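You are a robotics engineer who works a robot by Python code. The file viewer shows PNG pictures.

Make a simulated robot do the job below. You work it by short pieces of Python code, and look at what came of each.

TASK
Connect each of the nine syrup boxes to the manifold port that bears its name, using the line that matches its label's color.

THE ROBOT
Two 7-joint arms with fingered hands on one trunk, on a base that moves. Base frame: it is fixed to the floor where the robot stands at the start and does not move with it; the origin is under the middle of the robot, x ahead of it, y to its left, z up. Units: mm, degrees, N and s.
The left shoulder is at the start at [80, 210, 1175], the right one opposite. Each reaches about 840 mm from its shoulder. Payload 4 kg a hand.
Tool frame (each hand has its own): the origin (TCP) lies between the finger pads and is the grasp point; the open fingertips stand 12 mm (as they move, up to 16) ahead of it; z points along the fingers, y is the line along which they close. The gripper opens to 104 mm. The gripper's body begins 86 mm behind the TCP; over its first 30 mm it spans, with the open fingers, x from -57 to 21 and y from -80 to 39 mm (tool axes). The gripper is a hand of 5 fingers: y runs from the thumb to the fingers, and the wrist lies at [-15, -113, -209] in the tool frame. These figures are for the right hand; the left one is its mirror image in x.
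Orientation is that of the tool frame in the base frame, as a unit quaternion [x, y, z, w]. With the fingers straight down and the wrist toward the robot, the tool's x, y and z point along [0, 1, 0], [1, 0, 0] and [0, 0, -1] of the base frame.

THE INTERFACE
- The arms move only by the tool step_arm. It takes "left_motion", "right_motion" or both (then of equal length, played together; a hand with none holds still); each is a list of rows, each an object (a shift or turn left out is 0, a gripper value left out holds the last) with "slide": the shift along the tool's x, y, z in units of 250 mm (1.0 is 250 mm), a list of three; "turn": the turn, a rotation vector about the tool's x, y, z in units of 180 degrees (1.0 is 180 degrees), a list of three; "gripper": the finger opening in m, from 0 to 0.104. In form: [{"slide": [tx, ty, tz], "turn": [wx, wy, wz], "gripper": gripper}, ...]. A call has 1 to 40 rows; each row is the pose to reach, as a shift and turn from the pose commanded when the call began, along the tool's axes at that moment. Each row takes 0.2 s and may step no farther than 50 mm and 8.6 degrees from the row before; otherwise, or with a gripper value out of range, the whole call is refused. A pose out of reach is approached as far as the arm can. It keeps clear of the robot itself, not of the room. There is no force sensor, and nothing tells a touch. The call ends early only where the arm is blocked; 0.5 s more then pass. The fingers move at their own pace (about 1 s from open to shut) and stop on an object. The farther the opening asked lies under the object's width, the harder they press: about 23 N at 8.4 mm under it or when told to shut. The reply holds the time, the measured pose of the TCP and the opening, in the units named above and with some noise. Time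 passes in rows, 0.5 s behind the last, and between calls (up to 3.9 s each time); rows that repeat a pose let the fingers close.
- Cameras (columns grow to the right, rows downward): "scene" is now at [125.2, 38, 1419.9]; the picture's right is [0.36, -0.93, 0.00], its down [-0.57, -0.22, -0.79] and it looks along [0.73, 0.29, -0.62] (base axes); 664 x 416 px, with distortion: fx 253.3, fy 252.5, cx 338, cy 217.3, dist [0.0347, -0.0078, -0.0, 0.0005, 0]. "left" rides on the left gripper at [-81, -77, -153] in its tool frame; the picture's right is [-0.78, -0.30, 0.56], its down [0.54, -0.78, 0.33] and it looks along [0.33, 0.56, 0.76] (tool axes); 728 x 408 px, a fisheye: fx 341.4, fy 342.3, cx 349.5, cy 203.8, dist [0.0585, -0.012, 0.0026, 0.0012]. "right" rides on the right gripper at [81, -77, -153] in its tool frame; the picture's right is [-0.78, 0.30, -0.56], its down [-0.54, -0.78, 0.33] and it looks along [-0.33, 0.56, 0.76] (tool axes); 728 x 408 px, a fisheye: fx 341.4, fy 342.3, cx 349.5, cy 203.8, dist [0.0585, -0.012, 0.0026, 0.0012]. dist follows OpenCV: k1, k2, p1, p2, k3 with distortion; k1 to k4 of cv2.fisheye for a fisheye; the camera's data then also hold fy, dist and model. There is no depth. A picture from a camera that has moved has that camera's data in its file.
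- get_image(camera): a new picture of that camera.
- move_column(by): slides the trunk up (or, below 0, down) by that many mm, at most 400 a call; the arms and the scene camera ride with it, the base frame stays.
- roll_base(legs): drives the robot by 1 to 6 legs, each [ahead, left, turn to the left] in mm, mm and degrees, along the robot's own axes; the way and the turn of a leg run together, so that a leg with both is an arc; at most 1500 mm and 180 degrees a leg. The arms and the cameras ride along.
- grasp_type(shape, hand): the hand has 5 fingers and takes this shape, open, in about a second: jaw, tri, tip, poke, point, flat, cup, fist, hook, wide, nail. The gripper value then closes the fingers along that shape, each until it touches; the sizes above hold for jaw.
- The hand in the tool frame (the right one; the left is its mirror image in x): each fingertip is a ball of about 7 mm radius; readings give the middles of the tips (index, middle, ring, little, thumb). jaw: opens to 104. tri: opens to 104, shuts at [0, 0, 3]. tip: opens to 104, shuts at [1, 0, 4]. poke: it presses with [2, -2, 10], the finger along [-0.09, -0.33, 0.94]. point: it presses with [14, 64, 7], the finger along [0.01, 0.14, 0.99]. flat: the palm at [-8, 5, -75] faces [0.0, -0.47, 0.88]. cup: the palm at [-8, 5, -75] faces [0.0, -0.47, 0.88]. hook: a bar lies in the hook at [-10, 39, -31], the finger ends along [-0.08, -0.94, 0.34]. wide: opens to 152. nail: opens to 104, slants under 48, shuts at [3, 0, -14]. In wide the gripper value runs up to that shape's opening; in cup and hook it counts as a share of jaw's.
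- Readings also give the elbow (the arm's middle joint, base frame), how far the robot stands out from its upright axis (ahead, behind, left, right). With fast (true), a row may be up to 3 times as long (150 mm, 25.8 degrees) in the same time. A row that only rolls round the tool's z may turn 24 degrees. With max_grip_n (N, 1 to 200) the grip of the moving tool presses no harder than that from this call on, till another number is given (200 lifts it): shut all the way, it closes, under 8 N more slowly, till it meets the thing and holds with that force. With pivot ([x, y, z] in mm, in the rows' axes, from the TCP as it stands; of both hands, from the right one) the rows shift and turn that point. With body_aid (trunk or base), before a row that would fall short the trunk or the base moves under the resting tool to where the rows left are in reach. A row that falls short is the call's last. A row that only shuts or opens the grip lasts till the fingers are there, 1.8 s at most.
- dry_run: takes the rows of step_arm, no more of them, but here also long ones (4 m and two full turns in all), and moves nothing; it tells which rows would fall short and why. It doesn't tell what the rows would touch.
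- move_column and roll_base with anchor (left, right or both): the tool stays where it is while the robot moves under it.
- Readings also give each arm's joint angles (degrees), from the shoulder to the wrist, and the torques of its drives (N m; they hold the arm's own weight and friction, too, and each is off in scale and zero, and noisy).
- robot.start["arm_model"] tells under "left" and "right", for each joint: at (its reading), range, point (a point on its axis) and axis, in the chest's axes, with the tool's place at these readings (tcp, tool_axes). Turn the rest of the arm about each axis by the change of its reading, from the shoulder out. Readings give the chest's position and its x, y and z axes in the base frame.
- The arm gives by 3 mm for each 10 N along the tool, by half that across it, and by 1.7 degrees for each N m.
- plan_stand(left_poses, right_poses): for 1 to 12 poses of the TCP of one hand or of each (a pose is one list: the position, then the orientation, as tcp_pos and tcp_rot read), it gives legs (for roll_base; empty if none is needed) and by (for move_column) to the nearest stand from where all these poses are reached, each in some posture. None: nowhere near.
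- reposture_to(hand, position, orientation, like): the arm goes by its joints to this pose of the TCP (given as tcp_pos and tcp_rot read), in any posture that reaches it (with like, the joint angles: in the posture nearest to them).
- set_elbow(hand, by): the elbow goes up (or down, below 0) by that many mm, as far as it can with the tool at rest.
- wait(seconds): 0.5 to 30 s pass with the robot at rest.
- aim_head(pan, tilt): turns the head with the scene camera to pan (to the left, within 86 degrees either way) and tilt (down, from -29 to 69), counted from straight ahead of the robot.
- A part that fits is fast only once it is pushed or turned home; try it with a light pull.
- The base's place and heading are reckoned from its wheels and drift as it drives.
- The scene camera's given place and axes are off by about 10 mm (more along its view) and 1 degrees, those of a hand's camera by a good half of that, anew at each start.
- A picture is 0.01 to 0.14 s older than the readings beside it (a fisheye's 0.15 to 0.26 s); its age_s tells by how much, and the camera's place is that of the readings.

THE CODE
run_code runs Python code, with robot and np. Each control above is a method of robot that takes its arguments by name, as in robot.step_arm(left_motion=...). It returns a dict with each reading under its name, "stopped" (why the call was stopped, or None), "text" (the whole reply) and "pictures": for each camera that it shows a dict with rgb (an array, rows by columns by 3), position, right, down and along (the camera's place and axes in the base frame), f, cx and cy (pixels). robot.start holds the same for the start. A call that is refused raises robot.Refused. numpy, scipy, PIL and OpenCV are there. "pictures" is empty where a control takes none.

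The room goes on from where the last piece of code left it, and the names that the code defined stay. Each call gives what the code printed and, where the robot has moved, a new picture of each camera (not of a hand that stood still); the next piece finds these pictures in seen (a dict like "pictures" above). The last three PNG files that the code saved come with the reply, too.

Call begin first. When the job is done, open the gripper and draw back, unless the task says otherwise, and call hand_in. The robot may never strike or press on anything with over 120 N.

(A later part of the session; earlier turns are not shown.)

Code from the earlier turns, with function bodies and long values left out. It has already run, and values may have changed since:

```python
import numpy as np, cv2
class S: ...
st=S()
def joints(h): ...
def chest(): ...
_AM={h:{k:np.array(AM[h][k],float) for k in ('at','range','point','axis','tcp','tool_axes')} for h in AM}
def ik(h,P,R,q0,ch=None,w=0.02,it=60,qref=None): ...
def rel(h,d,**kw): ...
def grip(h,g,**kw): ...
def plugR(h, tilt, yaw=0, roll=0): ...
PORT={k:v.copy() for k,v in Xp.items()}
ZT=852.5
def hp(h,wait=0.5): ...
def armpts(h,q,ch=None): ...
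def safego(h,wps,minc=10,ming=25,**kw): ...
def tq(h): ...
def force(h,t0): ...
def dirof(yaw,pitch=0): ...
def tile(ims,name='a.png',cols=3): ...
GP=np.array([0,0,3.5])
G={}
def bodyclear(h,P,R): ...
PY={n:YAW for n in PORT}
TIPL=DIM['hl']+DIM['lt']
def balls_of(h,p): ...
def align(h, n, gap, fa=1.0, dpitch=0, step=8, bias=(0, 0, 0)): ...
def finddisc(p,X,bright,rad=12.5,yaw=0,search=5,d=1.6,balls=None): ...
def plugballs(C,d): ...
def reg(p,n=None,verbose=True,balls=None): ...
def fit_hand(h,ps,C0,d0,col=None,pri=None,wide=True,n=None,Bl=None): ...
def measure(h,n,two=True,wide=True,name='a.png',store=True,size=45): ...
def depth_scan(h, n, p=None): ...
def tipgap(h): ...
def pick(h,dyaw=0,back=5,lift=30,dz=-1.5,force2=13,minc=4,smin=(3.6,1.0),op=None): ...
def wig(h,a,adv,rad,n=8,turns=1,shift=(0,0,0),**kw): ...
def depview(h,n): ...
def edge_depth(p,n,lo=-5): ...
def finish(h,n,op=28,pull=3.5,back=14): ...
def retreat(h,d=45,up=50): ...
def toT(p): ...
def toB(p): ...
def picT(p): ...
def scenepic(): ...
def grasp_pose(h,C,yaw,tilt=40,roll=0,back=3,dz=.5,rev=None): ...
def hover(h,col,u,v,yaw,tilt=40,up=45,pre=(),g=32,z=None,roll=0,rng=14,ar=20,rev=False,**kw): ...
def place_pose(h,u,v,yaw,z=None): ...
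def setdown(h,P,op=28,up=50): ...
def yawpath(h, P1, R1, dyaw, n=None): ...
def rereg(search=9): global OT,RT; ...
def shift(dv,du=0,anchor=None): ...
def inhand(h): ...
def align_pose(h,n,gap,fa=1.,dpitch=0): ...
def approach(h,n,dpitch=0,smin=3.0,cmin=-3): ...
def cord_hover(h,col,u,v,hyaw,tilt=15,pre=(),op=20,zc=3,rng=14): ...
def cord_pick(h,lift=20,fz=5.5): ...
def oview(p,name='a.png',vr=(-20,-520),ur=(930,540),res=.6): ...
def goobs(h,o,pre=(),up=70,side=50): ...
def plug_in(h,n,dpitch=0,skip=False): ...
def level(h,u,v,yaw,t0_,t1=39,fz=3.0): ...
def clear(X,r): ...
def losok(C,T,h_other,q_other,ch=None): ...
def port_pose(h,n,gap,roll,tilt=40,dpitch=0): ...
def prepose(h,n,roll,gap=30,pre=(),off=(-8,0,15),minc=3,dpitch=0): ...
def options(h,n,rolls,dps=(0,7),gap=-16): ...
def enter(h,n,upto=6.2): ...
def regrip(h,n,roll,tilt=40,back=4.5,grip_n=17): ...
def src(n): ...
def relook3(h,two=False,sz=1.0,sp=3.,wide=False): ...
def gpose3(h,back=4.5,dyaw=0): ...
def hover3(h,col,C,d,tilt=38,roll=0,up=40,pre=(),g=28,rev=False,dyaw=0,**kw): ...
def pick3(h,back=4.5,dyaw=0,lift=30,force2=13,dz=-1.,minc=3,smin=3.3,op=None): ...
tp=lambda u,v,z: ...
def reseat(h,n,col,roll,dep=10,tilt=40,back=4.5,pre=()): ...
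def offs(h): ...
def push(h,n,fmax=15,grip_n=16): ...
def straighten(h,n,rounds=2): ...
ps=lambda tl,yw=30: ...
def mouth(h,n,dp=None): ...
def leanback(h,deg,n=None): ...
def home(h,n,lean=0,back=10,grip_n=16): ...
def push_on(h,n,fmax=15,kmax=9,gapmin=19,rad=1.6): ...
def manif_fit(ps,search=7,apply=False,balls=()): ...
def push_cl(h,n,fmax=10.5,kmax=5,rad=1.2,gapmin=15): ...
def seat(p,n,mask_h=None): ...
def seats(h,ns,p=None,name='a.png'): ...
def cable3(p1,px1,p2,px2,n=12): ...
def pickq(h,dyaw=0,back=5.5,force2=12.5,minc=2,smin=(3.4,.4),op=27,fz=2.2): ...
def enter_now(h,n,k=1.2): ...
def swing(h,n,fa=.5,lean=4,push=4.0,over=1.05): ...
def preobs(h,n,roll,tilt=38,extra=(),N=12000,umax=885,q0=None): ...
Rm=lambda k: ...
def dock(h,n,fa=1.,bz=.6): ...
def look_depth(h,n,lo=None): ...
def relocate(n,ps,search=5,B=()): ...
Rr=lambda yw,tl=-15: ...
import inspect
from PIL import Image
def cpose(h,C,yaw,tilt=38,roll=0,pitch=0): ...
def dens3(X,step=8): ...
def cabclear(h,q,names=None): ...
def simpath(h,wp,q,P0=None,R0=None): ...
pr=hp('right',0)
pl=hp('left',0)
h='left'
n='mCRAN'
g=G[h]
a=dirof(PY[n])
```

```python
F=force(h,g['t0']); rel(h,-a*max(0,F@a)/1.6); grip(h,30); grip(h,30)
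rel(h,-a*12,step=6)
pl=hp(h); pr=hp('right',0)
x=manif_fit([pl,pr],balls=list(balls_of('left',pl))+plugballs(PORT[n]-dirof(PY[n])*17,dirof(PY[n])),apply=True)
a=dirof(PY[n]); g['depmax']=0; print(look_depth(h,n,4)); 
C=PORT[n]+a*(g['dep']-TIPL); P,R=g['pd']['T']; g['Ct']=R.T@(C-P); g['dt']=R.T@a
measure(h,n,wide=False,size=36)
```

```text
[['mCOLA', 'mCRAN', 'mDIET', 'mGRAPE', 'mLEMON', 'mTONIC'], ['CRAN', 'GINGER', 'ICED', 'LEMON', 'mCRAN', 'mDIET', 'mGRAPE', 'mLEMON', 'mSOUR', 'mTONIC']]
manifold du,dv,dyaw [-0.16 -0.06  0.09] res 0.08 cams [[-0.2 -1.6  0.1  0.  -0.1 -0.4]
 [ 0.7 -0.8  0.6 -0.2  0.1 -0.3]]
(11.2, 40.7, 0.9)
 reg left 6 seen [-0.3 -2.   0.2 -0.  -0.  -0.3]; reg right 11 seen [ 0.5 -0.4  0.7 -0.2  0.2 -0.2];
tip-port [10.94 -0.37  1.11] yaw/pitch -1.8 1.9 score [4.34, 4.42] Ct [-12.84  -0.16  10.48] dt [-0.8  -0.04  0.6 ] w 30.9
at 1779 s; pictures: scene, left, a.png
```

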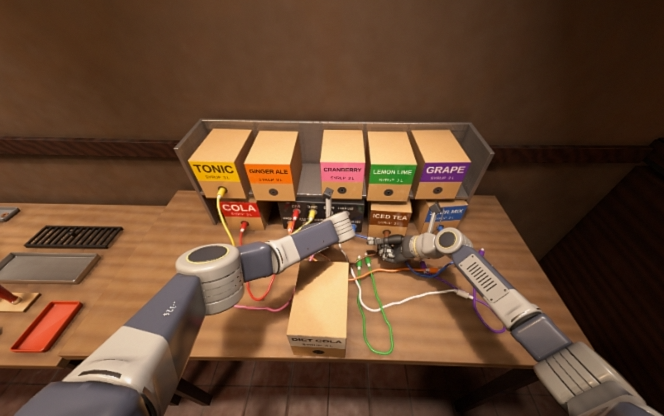

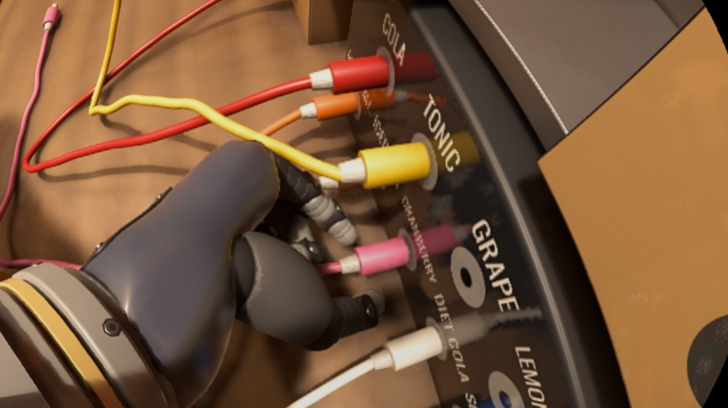

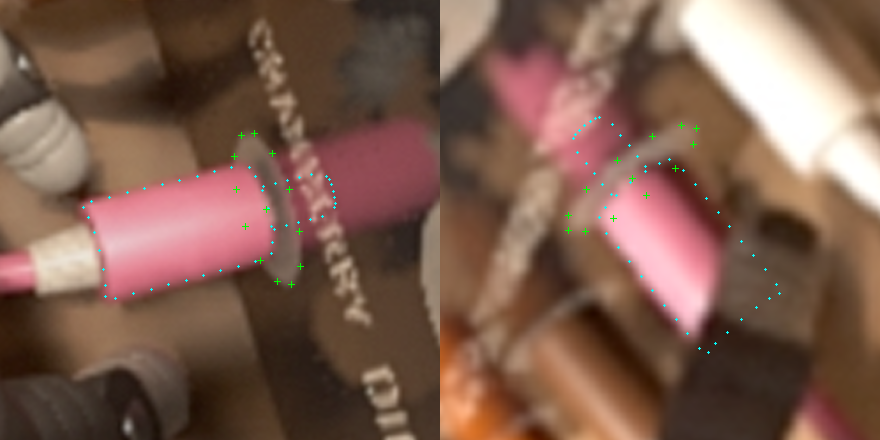

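```python
g['t0']=tq(h)
regrip(h,n,-12,tilt=36,back=20.5,grip_n=9); print(offs(h))
for k in range(5):
    F=force(h,g['t0']); lat=F-a*(F@a); adv=float(np.clip((10.5-F@a)/1.7,-1,3.))
    wig(h,a,adv,1.2,shift=-np.clip(lat*.4,-1.2,1.2)); F=force(h,g['t0']); d=look_depth(h,n,6); print(k,F.round(1),d,offs(h))
    if d[0]>=12.7 or tipgap(h)>27: break
tile([depview(h,n)])
```

```text
released (11.2, 36.5, 10.9)
regrip clearance (25.945508382049724, 'diet', 4)
before closing (11.2, 36.7, 5.8) [-0.69 -0.89  0.26]
[ 2.67 -1.72  0.1 ] 18.8 (11.2, 37.6, 10.3)
{'out': -0.3, 'back': 18.9, 'skew': 4.9, 'gap': 19.5, 'mid': np.float64(-59.4)}
0 [ 7.3 -2.2  0.9] (11.0, 37.1, 11.7) {'out': -0.8, 'back': 19.3, 'skew': 7.6, 'gap': 19.2, 'mid': np.float64(-59.4)}
1 [ 7.5 -1.6  0.8] (11.5, 35.7, 12.3) {'out': -0.3, 'back': 19.3, 'skew': 9.2, 'gap': 19.0, 'mid': np.float64(-59.4)}
2 [ 9.2 -2.4  1.1] (12.0, 27.2, 13.6) {'out': -0.3, 'back': 19.7, 'skew': 6.8, 'gap': 18.6, 'mid': np.float64(-59.4)}
3 [ 9.8 -2.1 -0. ] (12.2, 25.3, 13.9) {'out': -0.1, 'back': 19.4, 'skew': 7.2, 'gap': 17.9, 'mid': np.float64(-59.4)}
4 [ 9.9 -0.2 -0.2] (12.5, 25.3, 13.9) {'out': -0.1, 'back': 19.4, 'skew': 7.2, 'gap': 17.9, 'mid': np.float64(-59.4)}
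at 1798 s; pictures: scene, left, a.png
```

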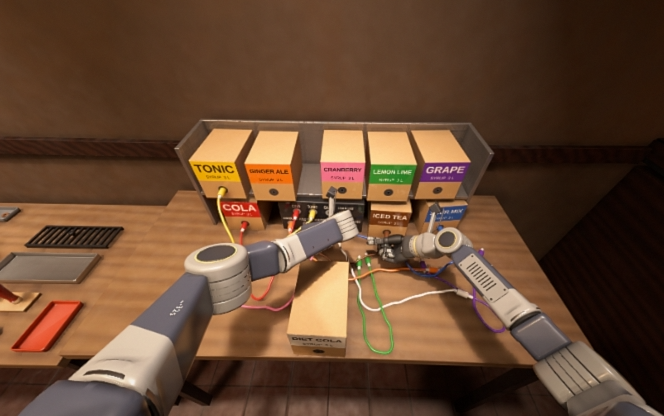

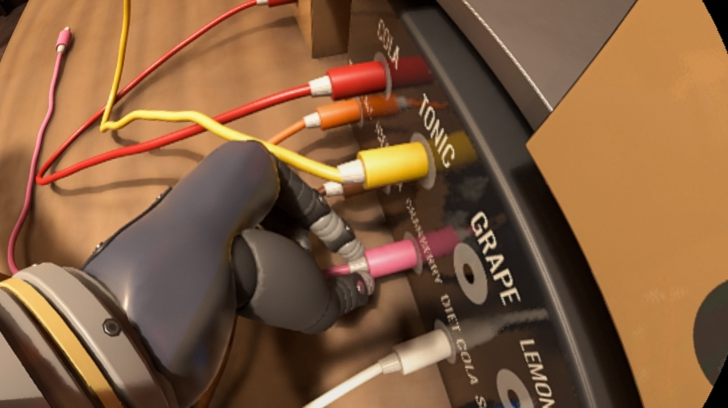

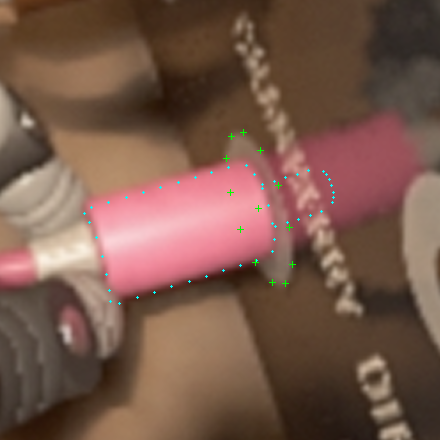

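```python
for k in range(4):
    F=force(h,g['t0']); lat=F-a*(F@a); adv=float(np.clip((11.5-F@a)/1.7,-1,3.))
    wig(h,a,adv,1.5,shift=-np.clip(lat*.4,-1.2,1.2)); F=force(h,g['t0']); d=look_depth(h,n,6); print(k,F.round(1),d,offs(h))
    if d[0]>=13.4 or tipgap(h)>27: break
measure(h,n,wide=False,size=36)
```

```text
0 [ 9.9 -1.7 -0.4] (12.5, 22.6, 14.1) {'out': -0.1, 'back': 19.4, 'skew': 7.2, 'gap': 17.9, 'mid': np.float64(-59.4)}
1 [10.2 -0.7 -0.4] (12.5, 22.6, 14.1) {'out': -0.3, 'back': 20.2, 'skew': 11.3, 'gap': 18.7, 'mid': np.float64(-59.4)}
2 [11.1 -0.7 -0.1] (12.5, 23.7, 14.1) {'out': -0.3, 'back': 20.2, 'skew': 11.3, 'gap': 18.7, 'mid': np.float64(-59.4)}
3 [12.3 -1.8 -0.1] (12.8, 26.8, 14.3) {'out': -0.3, 'back': 20.2, 'skew': 11.3, 'gap': 18.7, 'mid': np.float64(-59.4)}
 reg left 5 seen [-0.6 -1.7  1.3 -0.1  0.  -0.2]; reg right 11 seen [-0.5 -0.5 -0.2 -0.2  0.2 -0.1];
tip-port [13.38 -0.85  3.21] yaw/pitch -3.1 6.3 score [4.43, 3.98] Ct [-15.71  -2.92  14.54] dt [-0.86 -0.08  0.51] w 2.7
at 1808 s; pictures: scene, a.png
```

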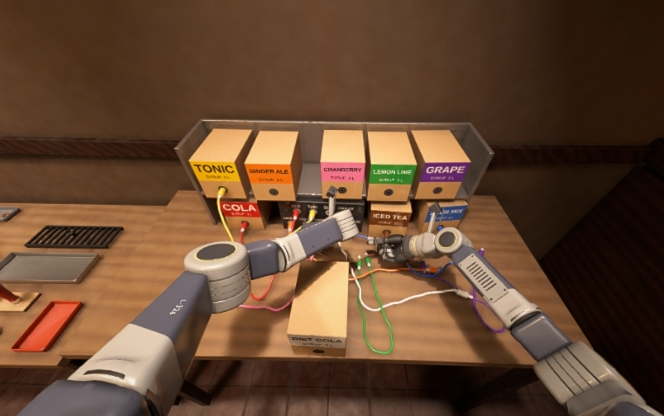

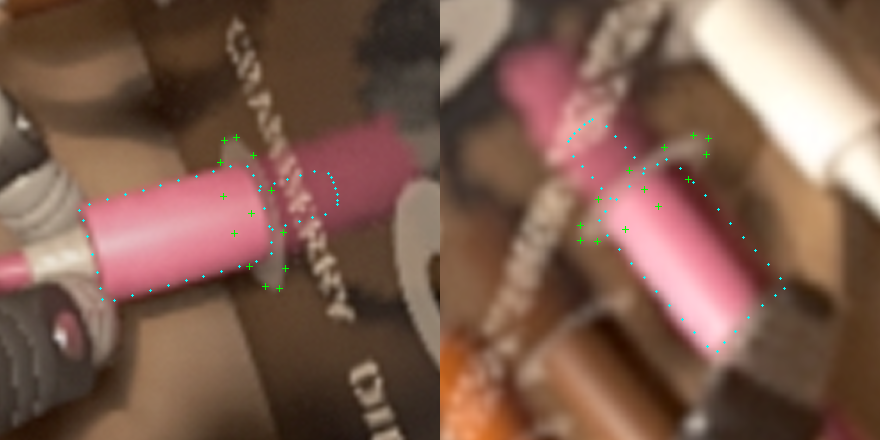

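```python
print(finish(h,n,pull=2.5,back=8))
seats('left',['mCOLA','mTONIC','mGINGER','mICED','mCRAN','mDIET','mSOUR'])
pr=hp('right',0); seats('right',['mCOLA','mTONIC','mGINGER','mICED','mCRAN','mDIET','mSOUR','ICED'],p=pr,name='b.png')
```

```text
pull [-2.9   1.55 -0.  ] depth (13.0, 23.7, 10.5)
free depth (12.8, 22.0, 3.8)
True
mCOLA front (12.5, 36.8) rear (11.75, 4.7) True
mTONIC front (12.75, 46.6) rear (12.0, 4.1) True
mGINGER front (12.75, 23.7) rear (12.25, 4.2) False
mICED front (3.75, 20.8) rear (12.25, 3.9) False
mCRAN front (12.75, 24.3) rear (12.0, 4.0) True
mDIET front (12.75, 31.1) rear (12.75, 3.4) True
mSOUR front (11.75, 18.4) rear (15.0, 2.3) False
mCOLA front (12.25, 18.8) rear (12.25, 4.0) False
mTONIC front (12.25, 20.0) rear (11.5, 4.0) False
mGINGER front (12.5, 7.7) rear (12.25, 3.9) False
mICED front (15.25, 11.1) rear (12.0, 3.7) False
mCRAN front (12.25, 11.4) rear (9.0, 4.0) True
mDIET front (13.0, 14.9) rear (13.0, 3.4) True
mSOUR front (12.75, 24.7) rear (11.75, 4.5) True
ICED front (12.75, 27.4) rear (11.75, 4.5) True
at 1815 s; pictures: scene, left, a.png, b.png
```

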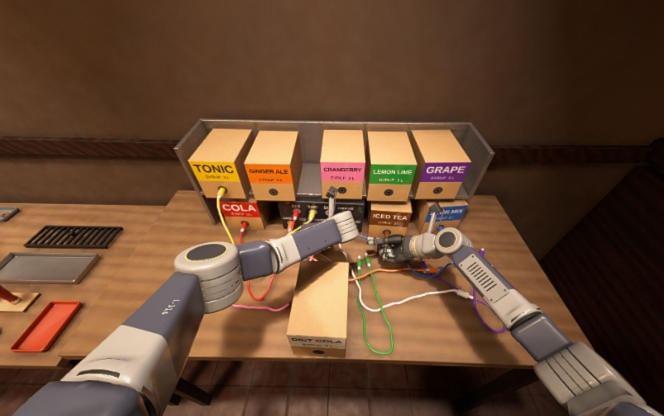

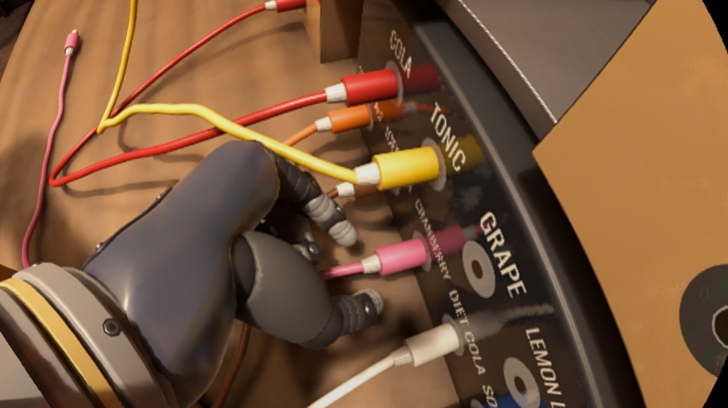

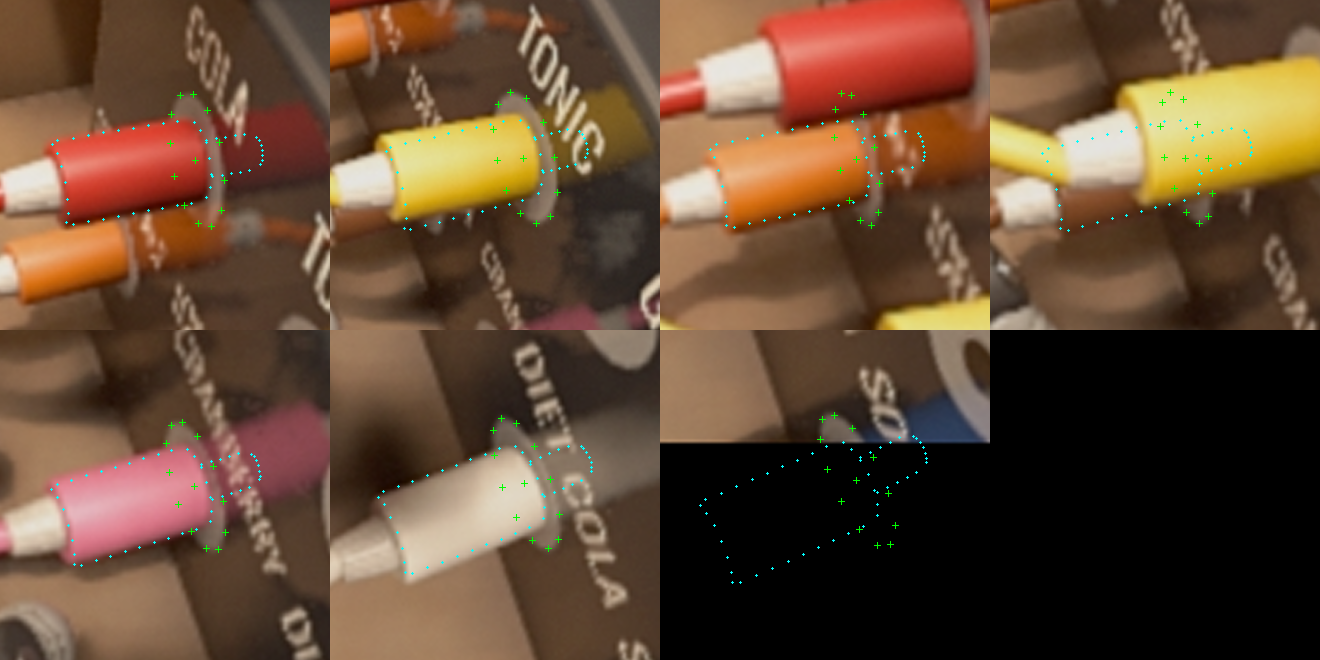

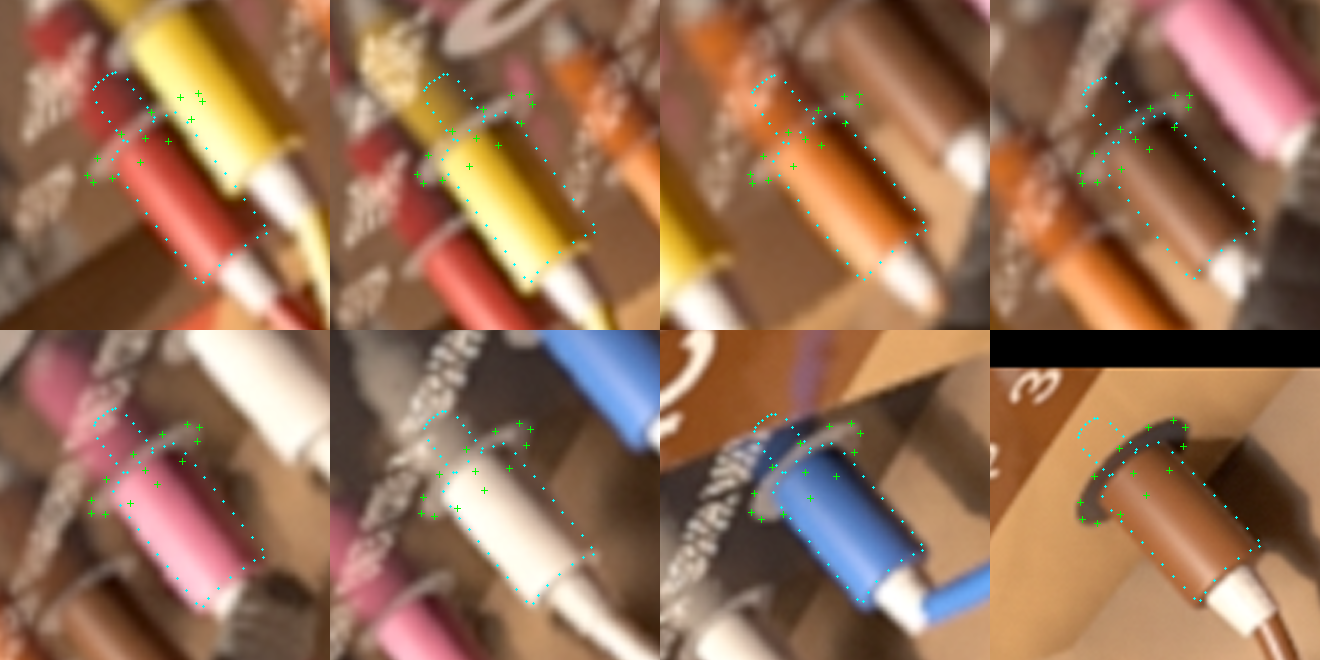

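```python
h='left'; P,R=st.cmd[h]; print(P)
wp=[(P+[-8,-6,16],R),(P+[-14,-34,30],R),(P+[-24,-42,70],R)]
simpath(h,wp,joints(h))
safego(h,wp,minc=2,step=12,g=22)
```

```text
[928.92  88.89 891.35]
[921.  83. 907.] [ -2.  65. -88.  44.  29. -77. 162.] 0.0 (27, 'diet', 11) (4.2, 'yellow', 3)
[915.  55. 921.] [ -6.  67. -87.  43.  30. -80. 163.] 0.2 (29, 'diet', 11) (3.5, 'yellow', 2)
[905.  47. 961.] [ -4.  70. -86.  50.  31. -86. 163.] 0.3 (37, 'diet', 10) (11.7, 'yellow', 2)
left clear (27, 'diet', 11) gap 63 ikerr 0.0 marg 9 q [ -5.  70. -86.  50.  31. -86. 163.] OK
at 1817 s; pictures: scene, left
```

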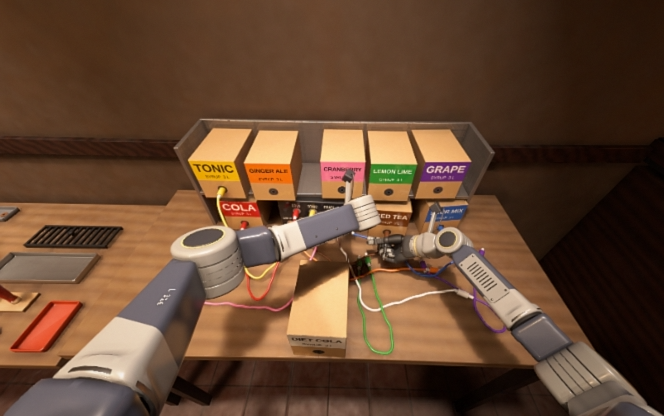

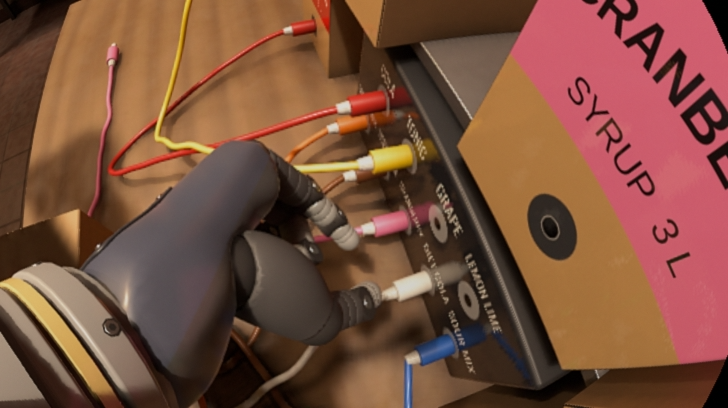

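```python
h='left'; P,R=st.cmd[h]
Pq,Rq=cpose(h,(760,400,1080),-45,tilt=38)
safego(h,[(P+[-40,0,110],R),(Pq,Rq)],minc=15)
P,R=st.cmd['right']; Pq,Rq=cpose('right',(770,-230,1060),40,tilt=25)
safego('right',[(P+[-20,-10,90],R),(Pq,Rq)],minc=15)
p=scenepic(); oview(p,'a.png',vr=(700,-520),ur=(980,540),res=.9)
pr=hp('right'); Image.fromarray(pr['rgb']).resize((1456,816),Image.LANCZOS).save('r.png')
```

```text
left clear (53, 'diet', 4) gap 79 ikerr 0.0 marg 9 q [  92.   87. -100.  111.   50.  -39.   97.] OK
right clear (56, 'icedR', 3) gap 440 ikerr 0.0 marg 34 q [ 64.  78. -93. 113.  36. -78. 111.] OK
at 1824 s; pictures: scene, right, left, a.png, r.png
```

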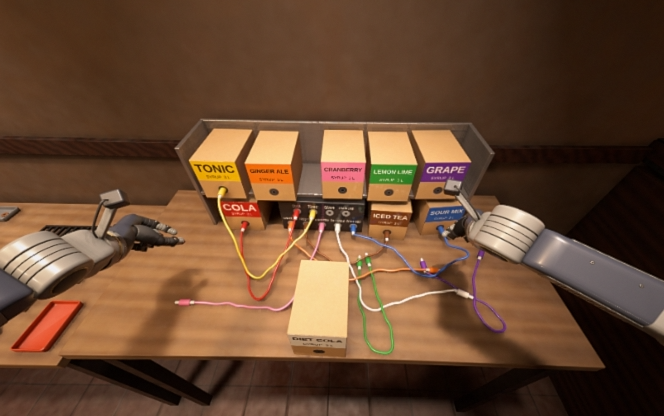

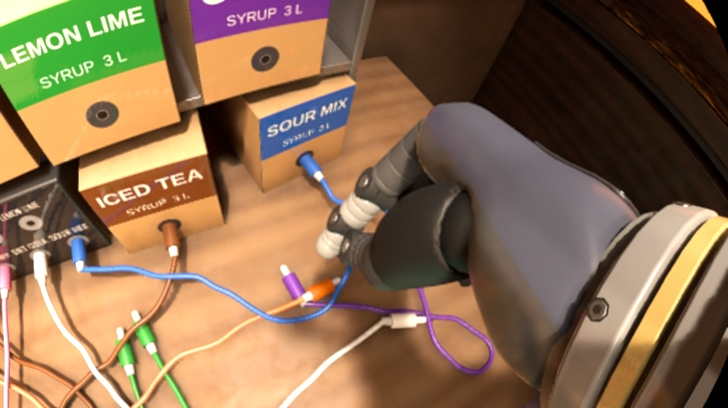

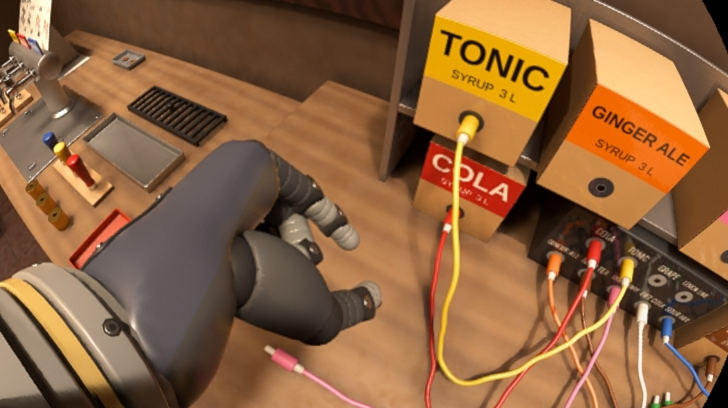

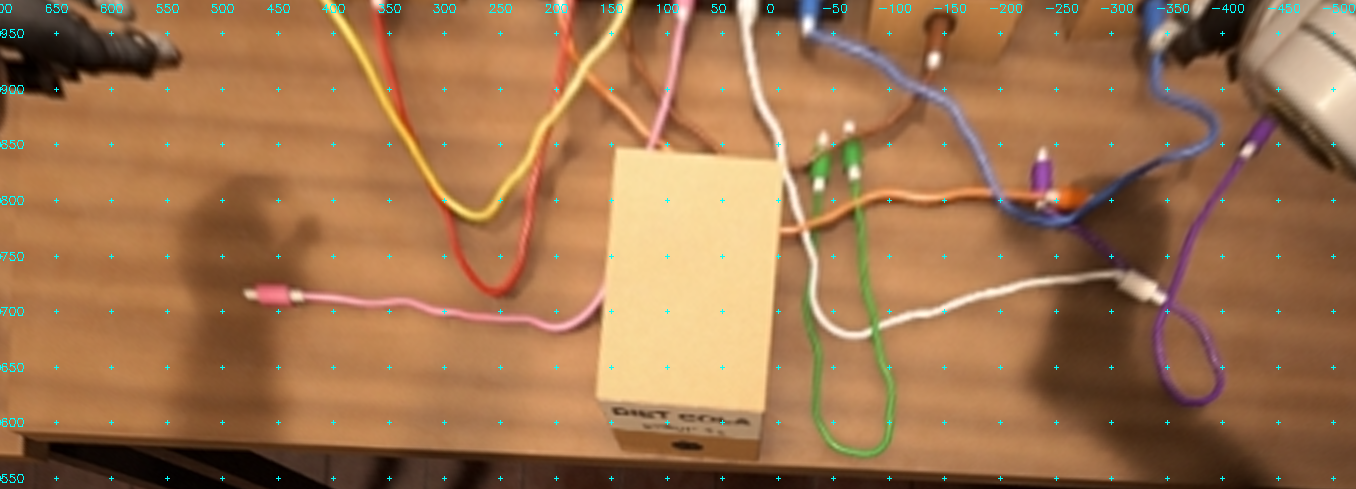

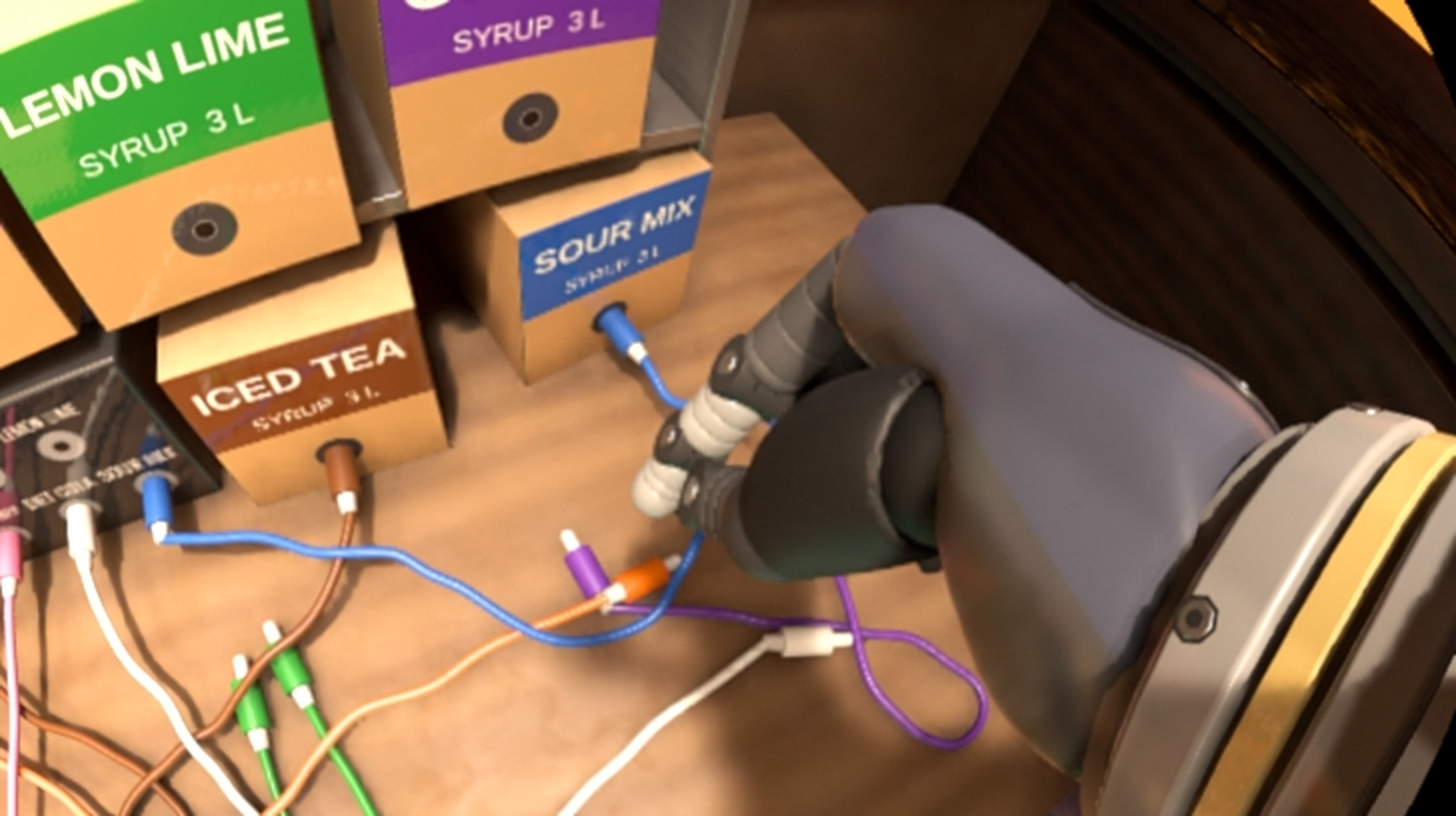

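```python
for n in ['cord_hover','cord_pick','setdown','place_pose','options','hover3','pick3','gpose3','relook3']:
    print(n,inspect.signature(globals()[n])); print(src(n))
print(GP,TIPL,ZT)
```

```text
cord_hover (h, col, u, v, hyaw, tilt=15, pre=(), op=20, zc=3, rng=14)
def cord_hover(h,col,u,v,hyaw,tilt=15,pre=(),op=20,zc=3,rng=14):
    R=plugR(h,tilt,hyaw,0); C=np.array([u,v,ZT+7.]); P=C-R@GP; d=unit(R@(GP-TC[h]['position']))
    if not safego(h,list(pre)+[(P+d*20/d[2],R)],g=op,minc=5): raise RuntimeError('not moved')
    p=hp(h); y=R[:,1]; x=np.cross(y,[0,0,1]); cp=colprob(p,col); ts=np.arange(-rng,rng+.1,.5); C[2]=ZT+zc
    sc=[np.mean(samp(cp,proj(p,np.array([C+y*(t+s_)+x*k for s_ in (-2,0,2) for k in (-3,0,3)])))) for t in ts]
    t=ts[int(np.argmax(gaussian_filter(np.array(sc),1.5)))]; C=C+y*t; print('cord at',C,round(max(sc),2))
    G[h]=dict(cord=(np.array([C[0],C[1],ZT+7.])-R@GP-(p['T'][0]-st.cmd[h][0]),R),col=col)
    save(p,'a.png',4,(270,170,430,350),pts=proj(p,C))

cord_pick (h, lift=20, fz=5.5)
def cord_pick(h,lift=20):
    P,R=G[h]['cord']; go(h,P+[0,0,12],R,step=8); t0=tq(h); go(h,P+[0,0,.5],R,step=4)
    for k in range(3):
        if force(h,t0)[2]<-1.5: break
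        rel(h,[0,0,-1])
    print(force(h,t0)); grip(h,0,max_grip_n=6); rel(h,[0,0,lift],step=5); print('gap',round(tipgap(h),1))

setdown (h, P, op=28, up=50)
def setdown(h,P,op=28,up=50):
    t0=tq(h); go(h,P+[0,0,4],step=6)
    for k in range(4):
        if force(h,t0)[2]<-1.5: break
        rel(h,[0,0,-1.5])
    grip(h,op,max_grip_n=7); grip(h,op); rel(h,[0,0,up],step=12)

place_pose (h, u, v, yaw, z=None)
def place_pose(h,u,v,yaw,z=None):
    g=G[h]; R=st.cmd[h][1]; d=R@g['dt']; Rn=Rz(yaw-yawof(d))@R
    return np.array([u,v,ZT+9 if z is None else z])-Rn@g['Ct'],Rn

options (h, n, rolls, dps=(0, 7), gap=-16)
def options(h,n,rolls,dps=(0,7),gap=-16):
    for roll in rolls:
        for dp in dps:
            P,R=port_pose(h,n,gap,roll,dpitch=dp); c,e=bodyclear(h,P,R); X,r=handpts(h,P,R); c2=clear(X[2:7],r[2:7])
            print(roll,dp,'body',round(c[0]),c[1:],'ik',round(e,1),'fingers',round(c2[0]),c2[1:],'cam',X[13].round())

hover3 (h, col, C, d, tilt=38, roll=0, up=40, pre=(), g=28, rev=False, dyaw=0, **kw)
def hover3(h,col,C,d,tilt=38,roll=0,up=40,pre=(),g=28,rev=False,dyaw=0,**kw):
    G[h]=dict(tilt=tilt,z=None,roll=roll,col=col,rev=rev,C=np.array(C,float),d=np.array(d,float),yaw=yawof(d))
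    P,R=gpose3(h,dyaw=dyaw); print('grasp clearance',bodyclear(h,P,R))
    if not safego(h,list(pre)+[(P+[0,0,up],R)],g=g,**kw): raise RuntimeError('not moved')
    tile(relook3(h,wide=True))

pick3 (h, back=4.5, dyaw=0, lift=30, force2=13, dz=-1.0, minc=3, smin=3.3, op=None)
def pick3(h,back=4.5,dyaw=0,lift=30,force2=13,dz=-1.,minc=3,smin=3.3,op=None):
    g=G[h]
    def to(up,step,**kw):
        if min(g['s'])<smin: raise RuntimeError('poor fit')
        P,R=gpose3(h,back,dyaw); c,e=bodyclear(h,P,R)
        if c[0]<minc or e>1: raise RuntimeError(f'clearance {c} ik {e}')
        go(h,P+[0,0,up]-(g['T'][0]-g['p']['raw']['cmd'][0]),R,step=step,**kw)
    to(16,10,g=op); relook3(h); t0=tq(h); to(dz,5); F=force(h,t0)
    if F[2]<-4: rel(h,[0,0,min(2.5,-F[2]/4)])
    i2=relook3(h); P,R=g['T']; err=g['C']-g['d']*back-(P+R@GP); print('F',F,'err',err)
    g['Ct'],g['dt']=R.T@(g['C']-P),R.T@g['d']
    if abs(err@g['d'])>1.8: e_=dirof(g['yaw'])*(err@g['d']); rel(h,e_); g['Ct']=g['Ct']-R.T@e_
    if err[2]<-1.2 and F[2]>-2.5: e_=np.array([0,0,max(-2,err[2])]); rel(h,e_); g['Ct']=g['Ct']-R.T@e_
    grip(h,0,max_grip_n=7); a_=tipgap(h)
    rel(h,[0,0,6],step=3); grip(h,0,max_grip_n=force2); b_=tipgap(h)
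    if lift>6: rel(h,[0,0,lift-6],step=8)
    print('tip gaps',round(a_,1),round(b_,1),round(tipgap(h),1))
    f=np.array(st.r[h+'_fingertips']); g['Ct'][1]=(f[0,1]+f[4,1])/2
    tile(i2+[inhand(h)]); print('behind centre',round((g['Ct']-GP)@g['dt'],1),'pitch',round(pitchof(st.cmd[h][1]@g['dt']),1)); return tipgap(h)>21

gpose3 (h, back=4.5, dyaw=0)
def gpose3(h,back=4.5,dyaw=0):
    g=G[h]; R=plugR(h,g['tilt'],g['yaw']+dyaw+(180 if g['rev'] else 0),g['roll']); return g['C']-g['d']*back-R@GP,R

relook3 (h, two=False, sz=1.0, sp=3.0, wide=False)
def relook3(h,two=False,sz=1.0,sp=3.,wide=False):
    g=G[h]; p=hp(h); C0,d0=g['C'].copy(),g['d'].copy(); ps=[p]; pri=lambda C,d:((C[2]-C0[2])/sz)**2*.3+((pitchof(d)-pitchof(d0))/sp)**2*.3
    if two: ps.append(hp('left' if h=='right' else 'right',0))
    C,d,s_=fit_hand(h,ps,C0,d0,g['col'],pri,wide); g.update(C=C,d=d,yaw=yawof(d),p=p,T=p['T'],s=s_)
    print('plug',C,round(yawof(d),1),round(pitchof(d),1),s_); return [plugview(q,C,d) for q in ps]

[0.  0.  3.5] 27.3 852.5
at 1824 s; pictures: none, as the robot has not moved
```

```python
print(src('shift')); print(src('rereg')); print(chest())
def best(h,P,R,dv=0,du=0,dz=0,n=30,q0=None):
    ch=list(chest()); ch[0]=ch[0]+[du,dv,dz]; ch=tuple(ch)
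    q,e=ik(h,P,R,joints(h) if q0 is None else q0,ch); m=_AM[h]; mg=np.minimum(q-m['range'][:,0],m['range'][:,1]-q).min(); X,r=armpts(h,q,ch); c=clear(X[7:],r[7:])
    return q.round(),round(e,1),round(mg),(round(c[0]),)+c[1:]
for dv in (0,-100,-180):
  print('dv',dv)
  for C,y in (((805,-150,860),-90),((740,-140,870),-50),((680,-120,865),-10),((680,-120,865),10)):
    print(C,y,best('left',*cpose('left',C,y,tilt=15),dv=dv))
for dv in (0,100,180):
  print('dv',dv)
  print(best('right',*cpose('right',(950,218,1040),0,tilt=40,roll=60),dv=dv), best('right',*cpose('right',(760,-170,860),-20,tilt=36),dv=dv), best('right',*cpose('right',(740,-190,860),-45,tilt=30),dv=dv))
```

```text
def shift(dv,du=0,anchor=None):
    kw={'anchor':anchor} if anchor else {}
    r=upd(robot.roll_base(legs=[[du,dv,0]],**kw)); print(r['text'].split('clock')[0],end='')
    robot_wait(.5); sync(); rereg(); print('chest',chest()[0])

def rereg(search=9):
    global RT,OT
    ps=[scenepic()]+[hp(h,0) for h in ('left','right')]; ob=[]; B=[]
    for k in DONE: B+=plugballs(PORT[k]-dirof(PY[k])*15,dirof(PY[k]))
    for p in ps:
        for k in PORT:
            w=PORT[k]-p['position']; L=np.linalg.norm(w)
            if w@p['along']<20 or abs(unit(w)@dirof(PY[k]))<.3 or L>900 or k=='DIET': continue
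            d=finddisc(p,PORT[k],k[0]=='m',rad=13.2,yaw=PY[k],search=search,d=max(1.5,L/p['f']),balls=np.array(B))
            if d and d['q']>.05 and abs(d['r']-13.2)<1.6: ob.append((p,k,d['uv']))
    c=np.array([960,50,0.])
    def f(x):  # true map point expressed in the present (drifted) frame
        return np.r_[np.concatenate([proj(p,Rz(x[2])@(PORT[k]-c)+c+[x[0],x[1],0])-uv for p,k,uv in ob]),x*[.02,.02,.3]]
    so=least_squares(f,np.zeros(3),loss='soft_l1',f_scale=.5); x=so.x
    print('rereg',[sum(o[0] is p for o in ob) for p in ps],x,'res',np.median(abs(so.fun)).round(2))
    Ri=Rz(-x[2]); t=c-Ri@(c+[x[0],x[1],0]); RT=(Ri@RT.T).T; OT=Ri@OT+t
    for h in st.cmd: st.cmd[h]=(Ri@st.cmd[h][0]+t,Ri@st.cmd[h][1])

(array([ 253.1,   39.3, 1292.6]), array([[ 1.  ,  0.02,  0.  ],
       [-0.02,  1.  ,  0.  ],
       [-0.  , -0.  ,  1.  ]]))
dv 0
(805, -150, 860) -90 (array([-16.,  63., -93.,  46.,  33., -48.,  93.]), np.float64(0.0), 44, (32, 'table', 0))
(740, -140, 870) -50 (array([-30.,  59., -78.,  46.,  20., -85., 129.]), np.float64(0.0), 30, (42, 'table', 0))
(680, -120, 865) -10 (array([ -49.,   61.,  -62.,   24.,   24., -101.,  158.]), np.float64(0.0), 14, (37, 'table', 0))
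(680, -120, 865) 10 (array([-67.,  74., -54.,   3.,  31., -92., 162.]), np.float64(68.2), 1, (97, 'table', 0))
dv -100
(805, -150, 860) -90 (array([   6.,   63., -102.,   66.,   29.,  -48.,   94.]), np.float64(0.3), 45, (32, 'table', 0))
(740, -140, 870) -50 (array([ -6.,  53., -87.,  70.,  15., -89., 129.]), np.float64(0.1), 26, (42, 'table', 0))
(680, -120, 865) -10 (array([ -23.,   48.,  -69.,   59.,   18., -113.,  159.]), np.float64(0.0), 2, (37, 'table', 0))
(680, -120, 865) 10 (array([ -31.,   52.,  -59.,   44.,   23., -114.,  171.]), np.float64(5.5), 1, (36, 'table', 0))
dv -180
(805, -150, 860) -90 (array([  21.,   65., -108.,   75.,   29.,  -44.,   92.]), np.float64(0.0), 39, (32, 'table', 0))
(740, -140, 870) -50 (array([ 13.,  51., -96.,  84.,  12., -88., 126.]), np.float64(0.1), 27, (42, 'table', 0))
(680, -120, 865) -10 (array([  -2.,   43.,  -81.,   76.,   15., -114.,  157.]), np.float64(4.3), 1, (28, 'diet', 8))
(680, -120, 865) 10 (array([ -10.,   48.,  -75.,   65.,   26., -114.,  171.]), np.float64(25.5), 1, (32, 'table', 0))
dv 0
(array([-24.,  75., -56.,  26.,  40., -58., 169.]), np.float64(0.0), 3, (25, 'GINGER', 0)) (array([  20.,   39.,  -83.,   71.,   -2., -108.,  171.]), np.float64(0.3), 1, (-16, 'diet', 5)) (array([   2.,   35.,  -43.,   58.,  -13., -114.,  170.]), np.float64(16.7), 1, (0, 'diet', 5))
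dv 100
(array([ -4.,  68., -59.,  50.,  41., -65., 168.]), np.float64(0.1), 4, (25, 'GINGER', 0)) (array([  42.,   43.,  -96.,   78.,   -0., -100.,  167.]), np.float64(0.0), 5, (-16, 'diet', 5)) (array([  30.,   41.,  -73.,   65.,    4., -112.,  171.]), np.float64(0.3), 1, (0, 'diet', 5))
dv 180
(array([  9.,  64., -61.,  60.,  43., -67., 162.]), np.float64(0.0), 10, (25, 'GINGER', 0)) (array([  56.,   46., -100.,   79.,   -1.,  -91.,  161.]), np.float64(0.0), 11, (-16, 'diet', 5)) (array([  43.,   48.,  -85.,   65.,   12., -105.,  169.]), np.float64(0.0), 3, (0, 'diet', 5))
at 1824 s; pictures: none, as the robot has not moved
```

```python
Pq,Rq=cpose('right',(760,-370,1020),70,tilt=30)
safego('right',[(Pq,Rq)],minc=15)
pre=[cpose('left',(780,50,1080),-70,tilt=22),cpose('left',(800,-140,1000),-90,tilt=15)]
cord_hover('left','orange',804,-152,-90,tilt=15,pre=pre,op=18)
pr=hp('right',0); Image.fromarray(pr['rgb']).resize((1456,816),Image.LANCZOS).save('r.png')
```

```text
right clear (155, 'SOUR', 2) gap 506 ikerr 0.2 marg 20 q [ 87.  80. -99.  88.  95. -36.  23.] OK
left clear (19, 'table', 0) gap 137 ikerr 0.0 marg 18 q [ -16.   70. -104.   50.   41.  -49.  100.] OK
cord at [ 806.  -152.   855.5] 0.23
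at 1831 s; pictures: scene, right, left, a.png, r.png
```

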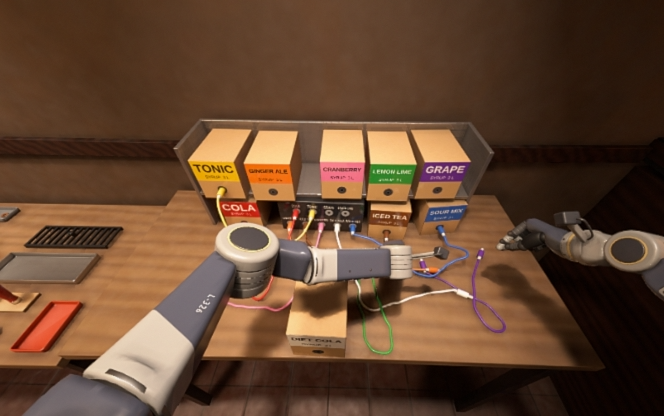

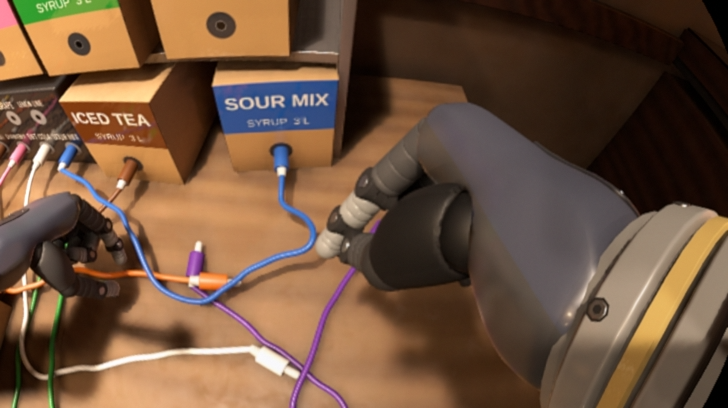

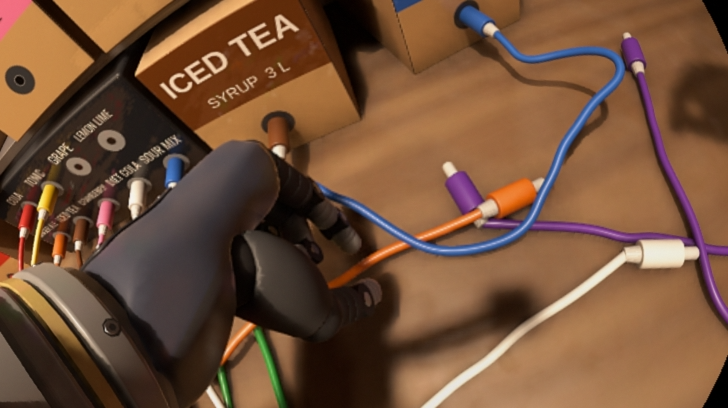

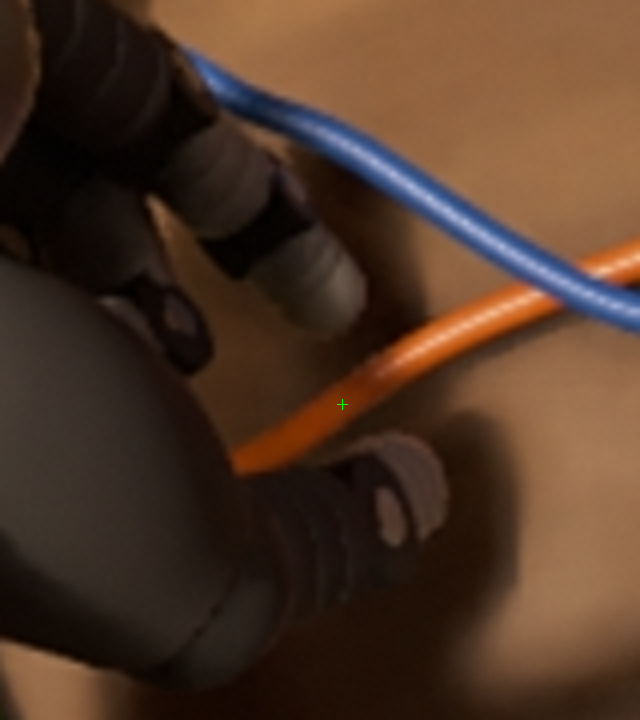

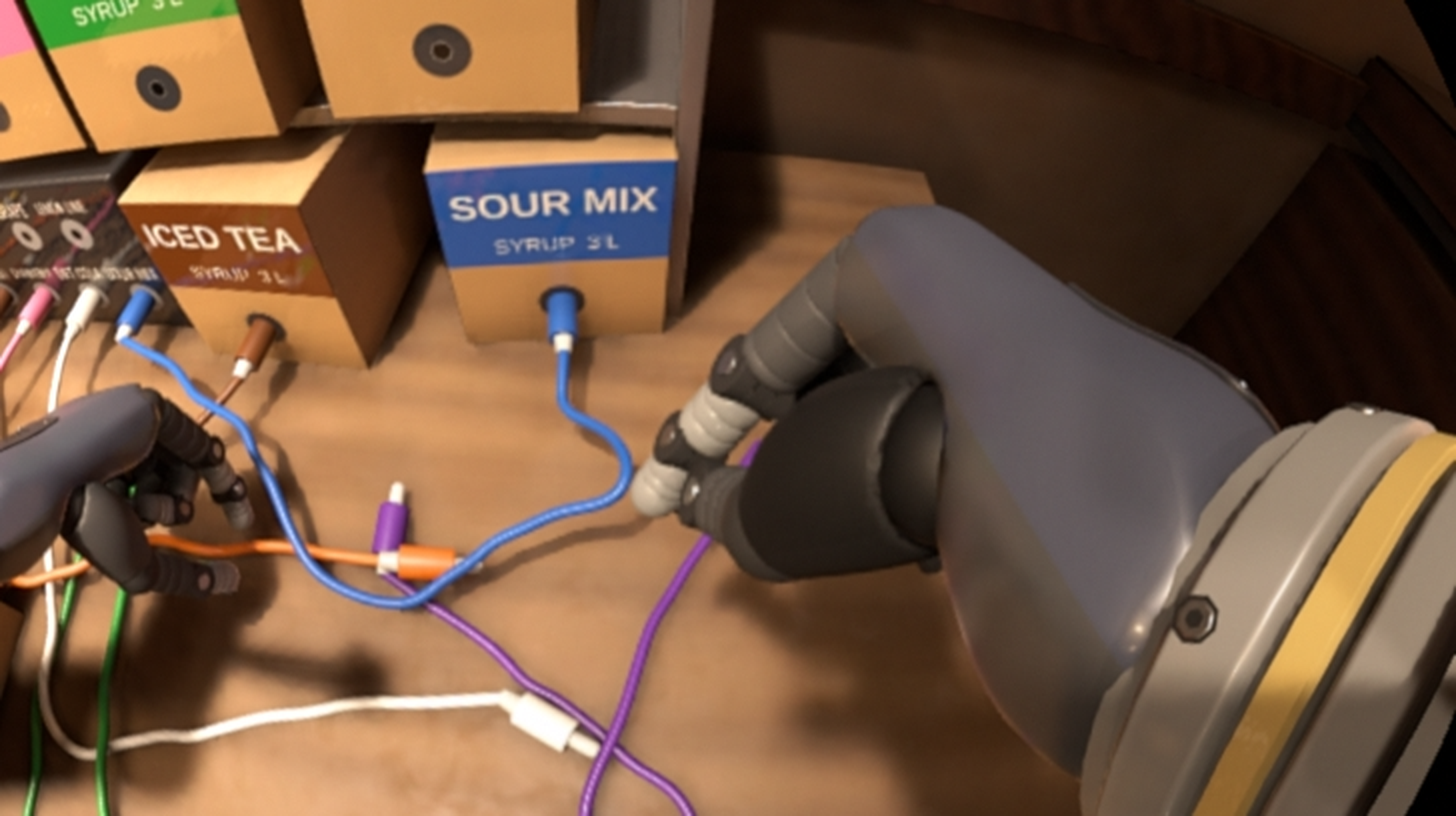

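```python
h='left'
cord_pick(h,lift=7)
if tipgap(h)>14.5:
    t0=tq(h)
    wp=[cpose(h,(775,-122,868),-90,tilt=15),cpose(h,(745,-100,870),-85,tilt=15)]
    safego(h,wp,minc=3,step=10,astep=4); print(round(tipgap(h),1))
pr=hp('right',0); Image.fromarray(pr['rgb'][130:408,0:380]).resize((1330,973),Image.LANCZOS).save('r.png')
```

```text
[ 1.29 -1.17 -5.59] [ 803.7  -148.96  862.8 ]
gap 17.0
gap 16.0
left clear (4, 'table', 0) gap 167 ikerr 0.0 marg 39 q [  -4.   67. -108.   72.   29.  -60.  114.] OK
16.1
at 1838 s; pictures: scene, left, r.png
```

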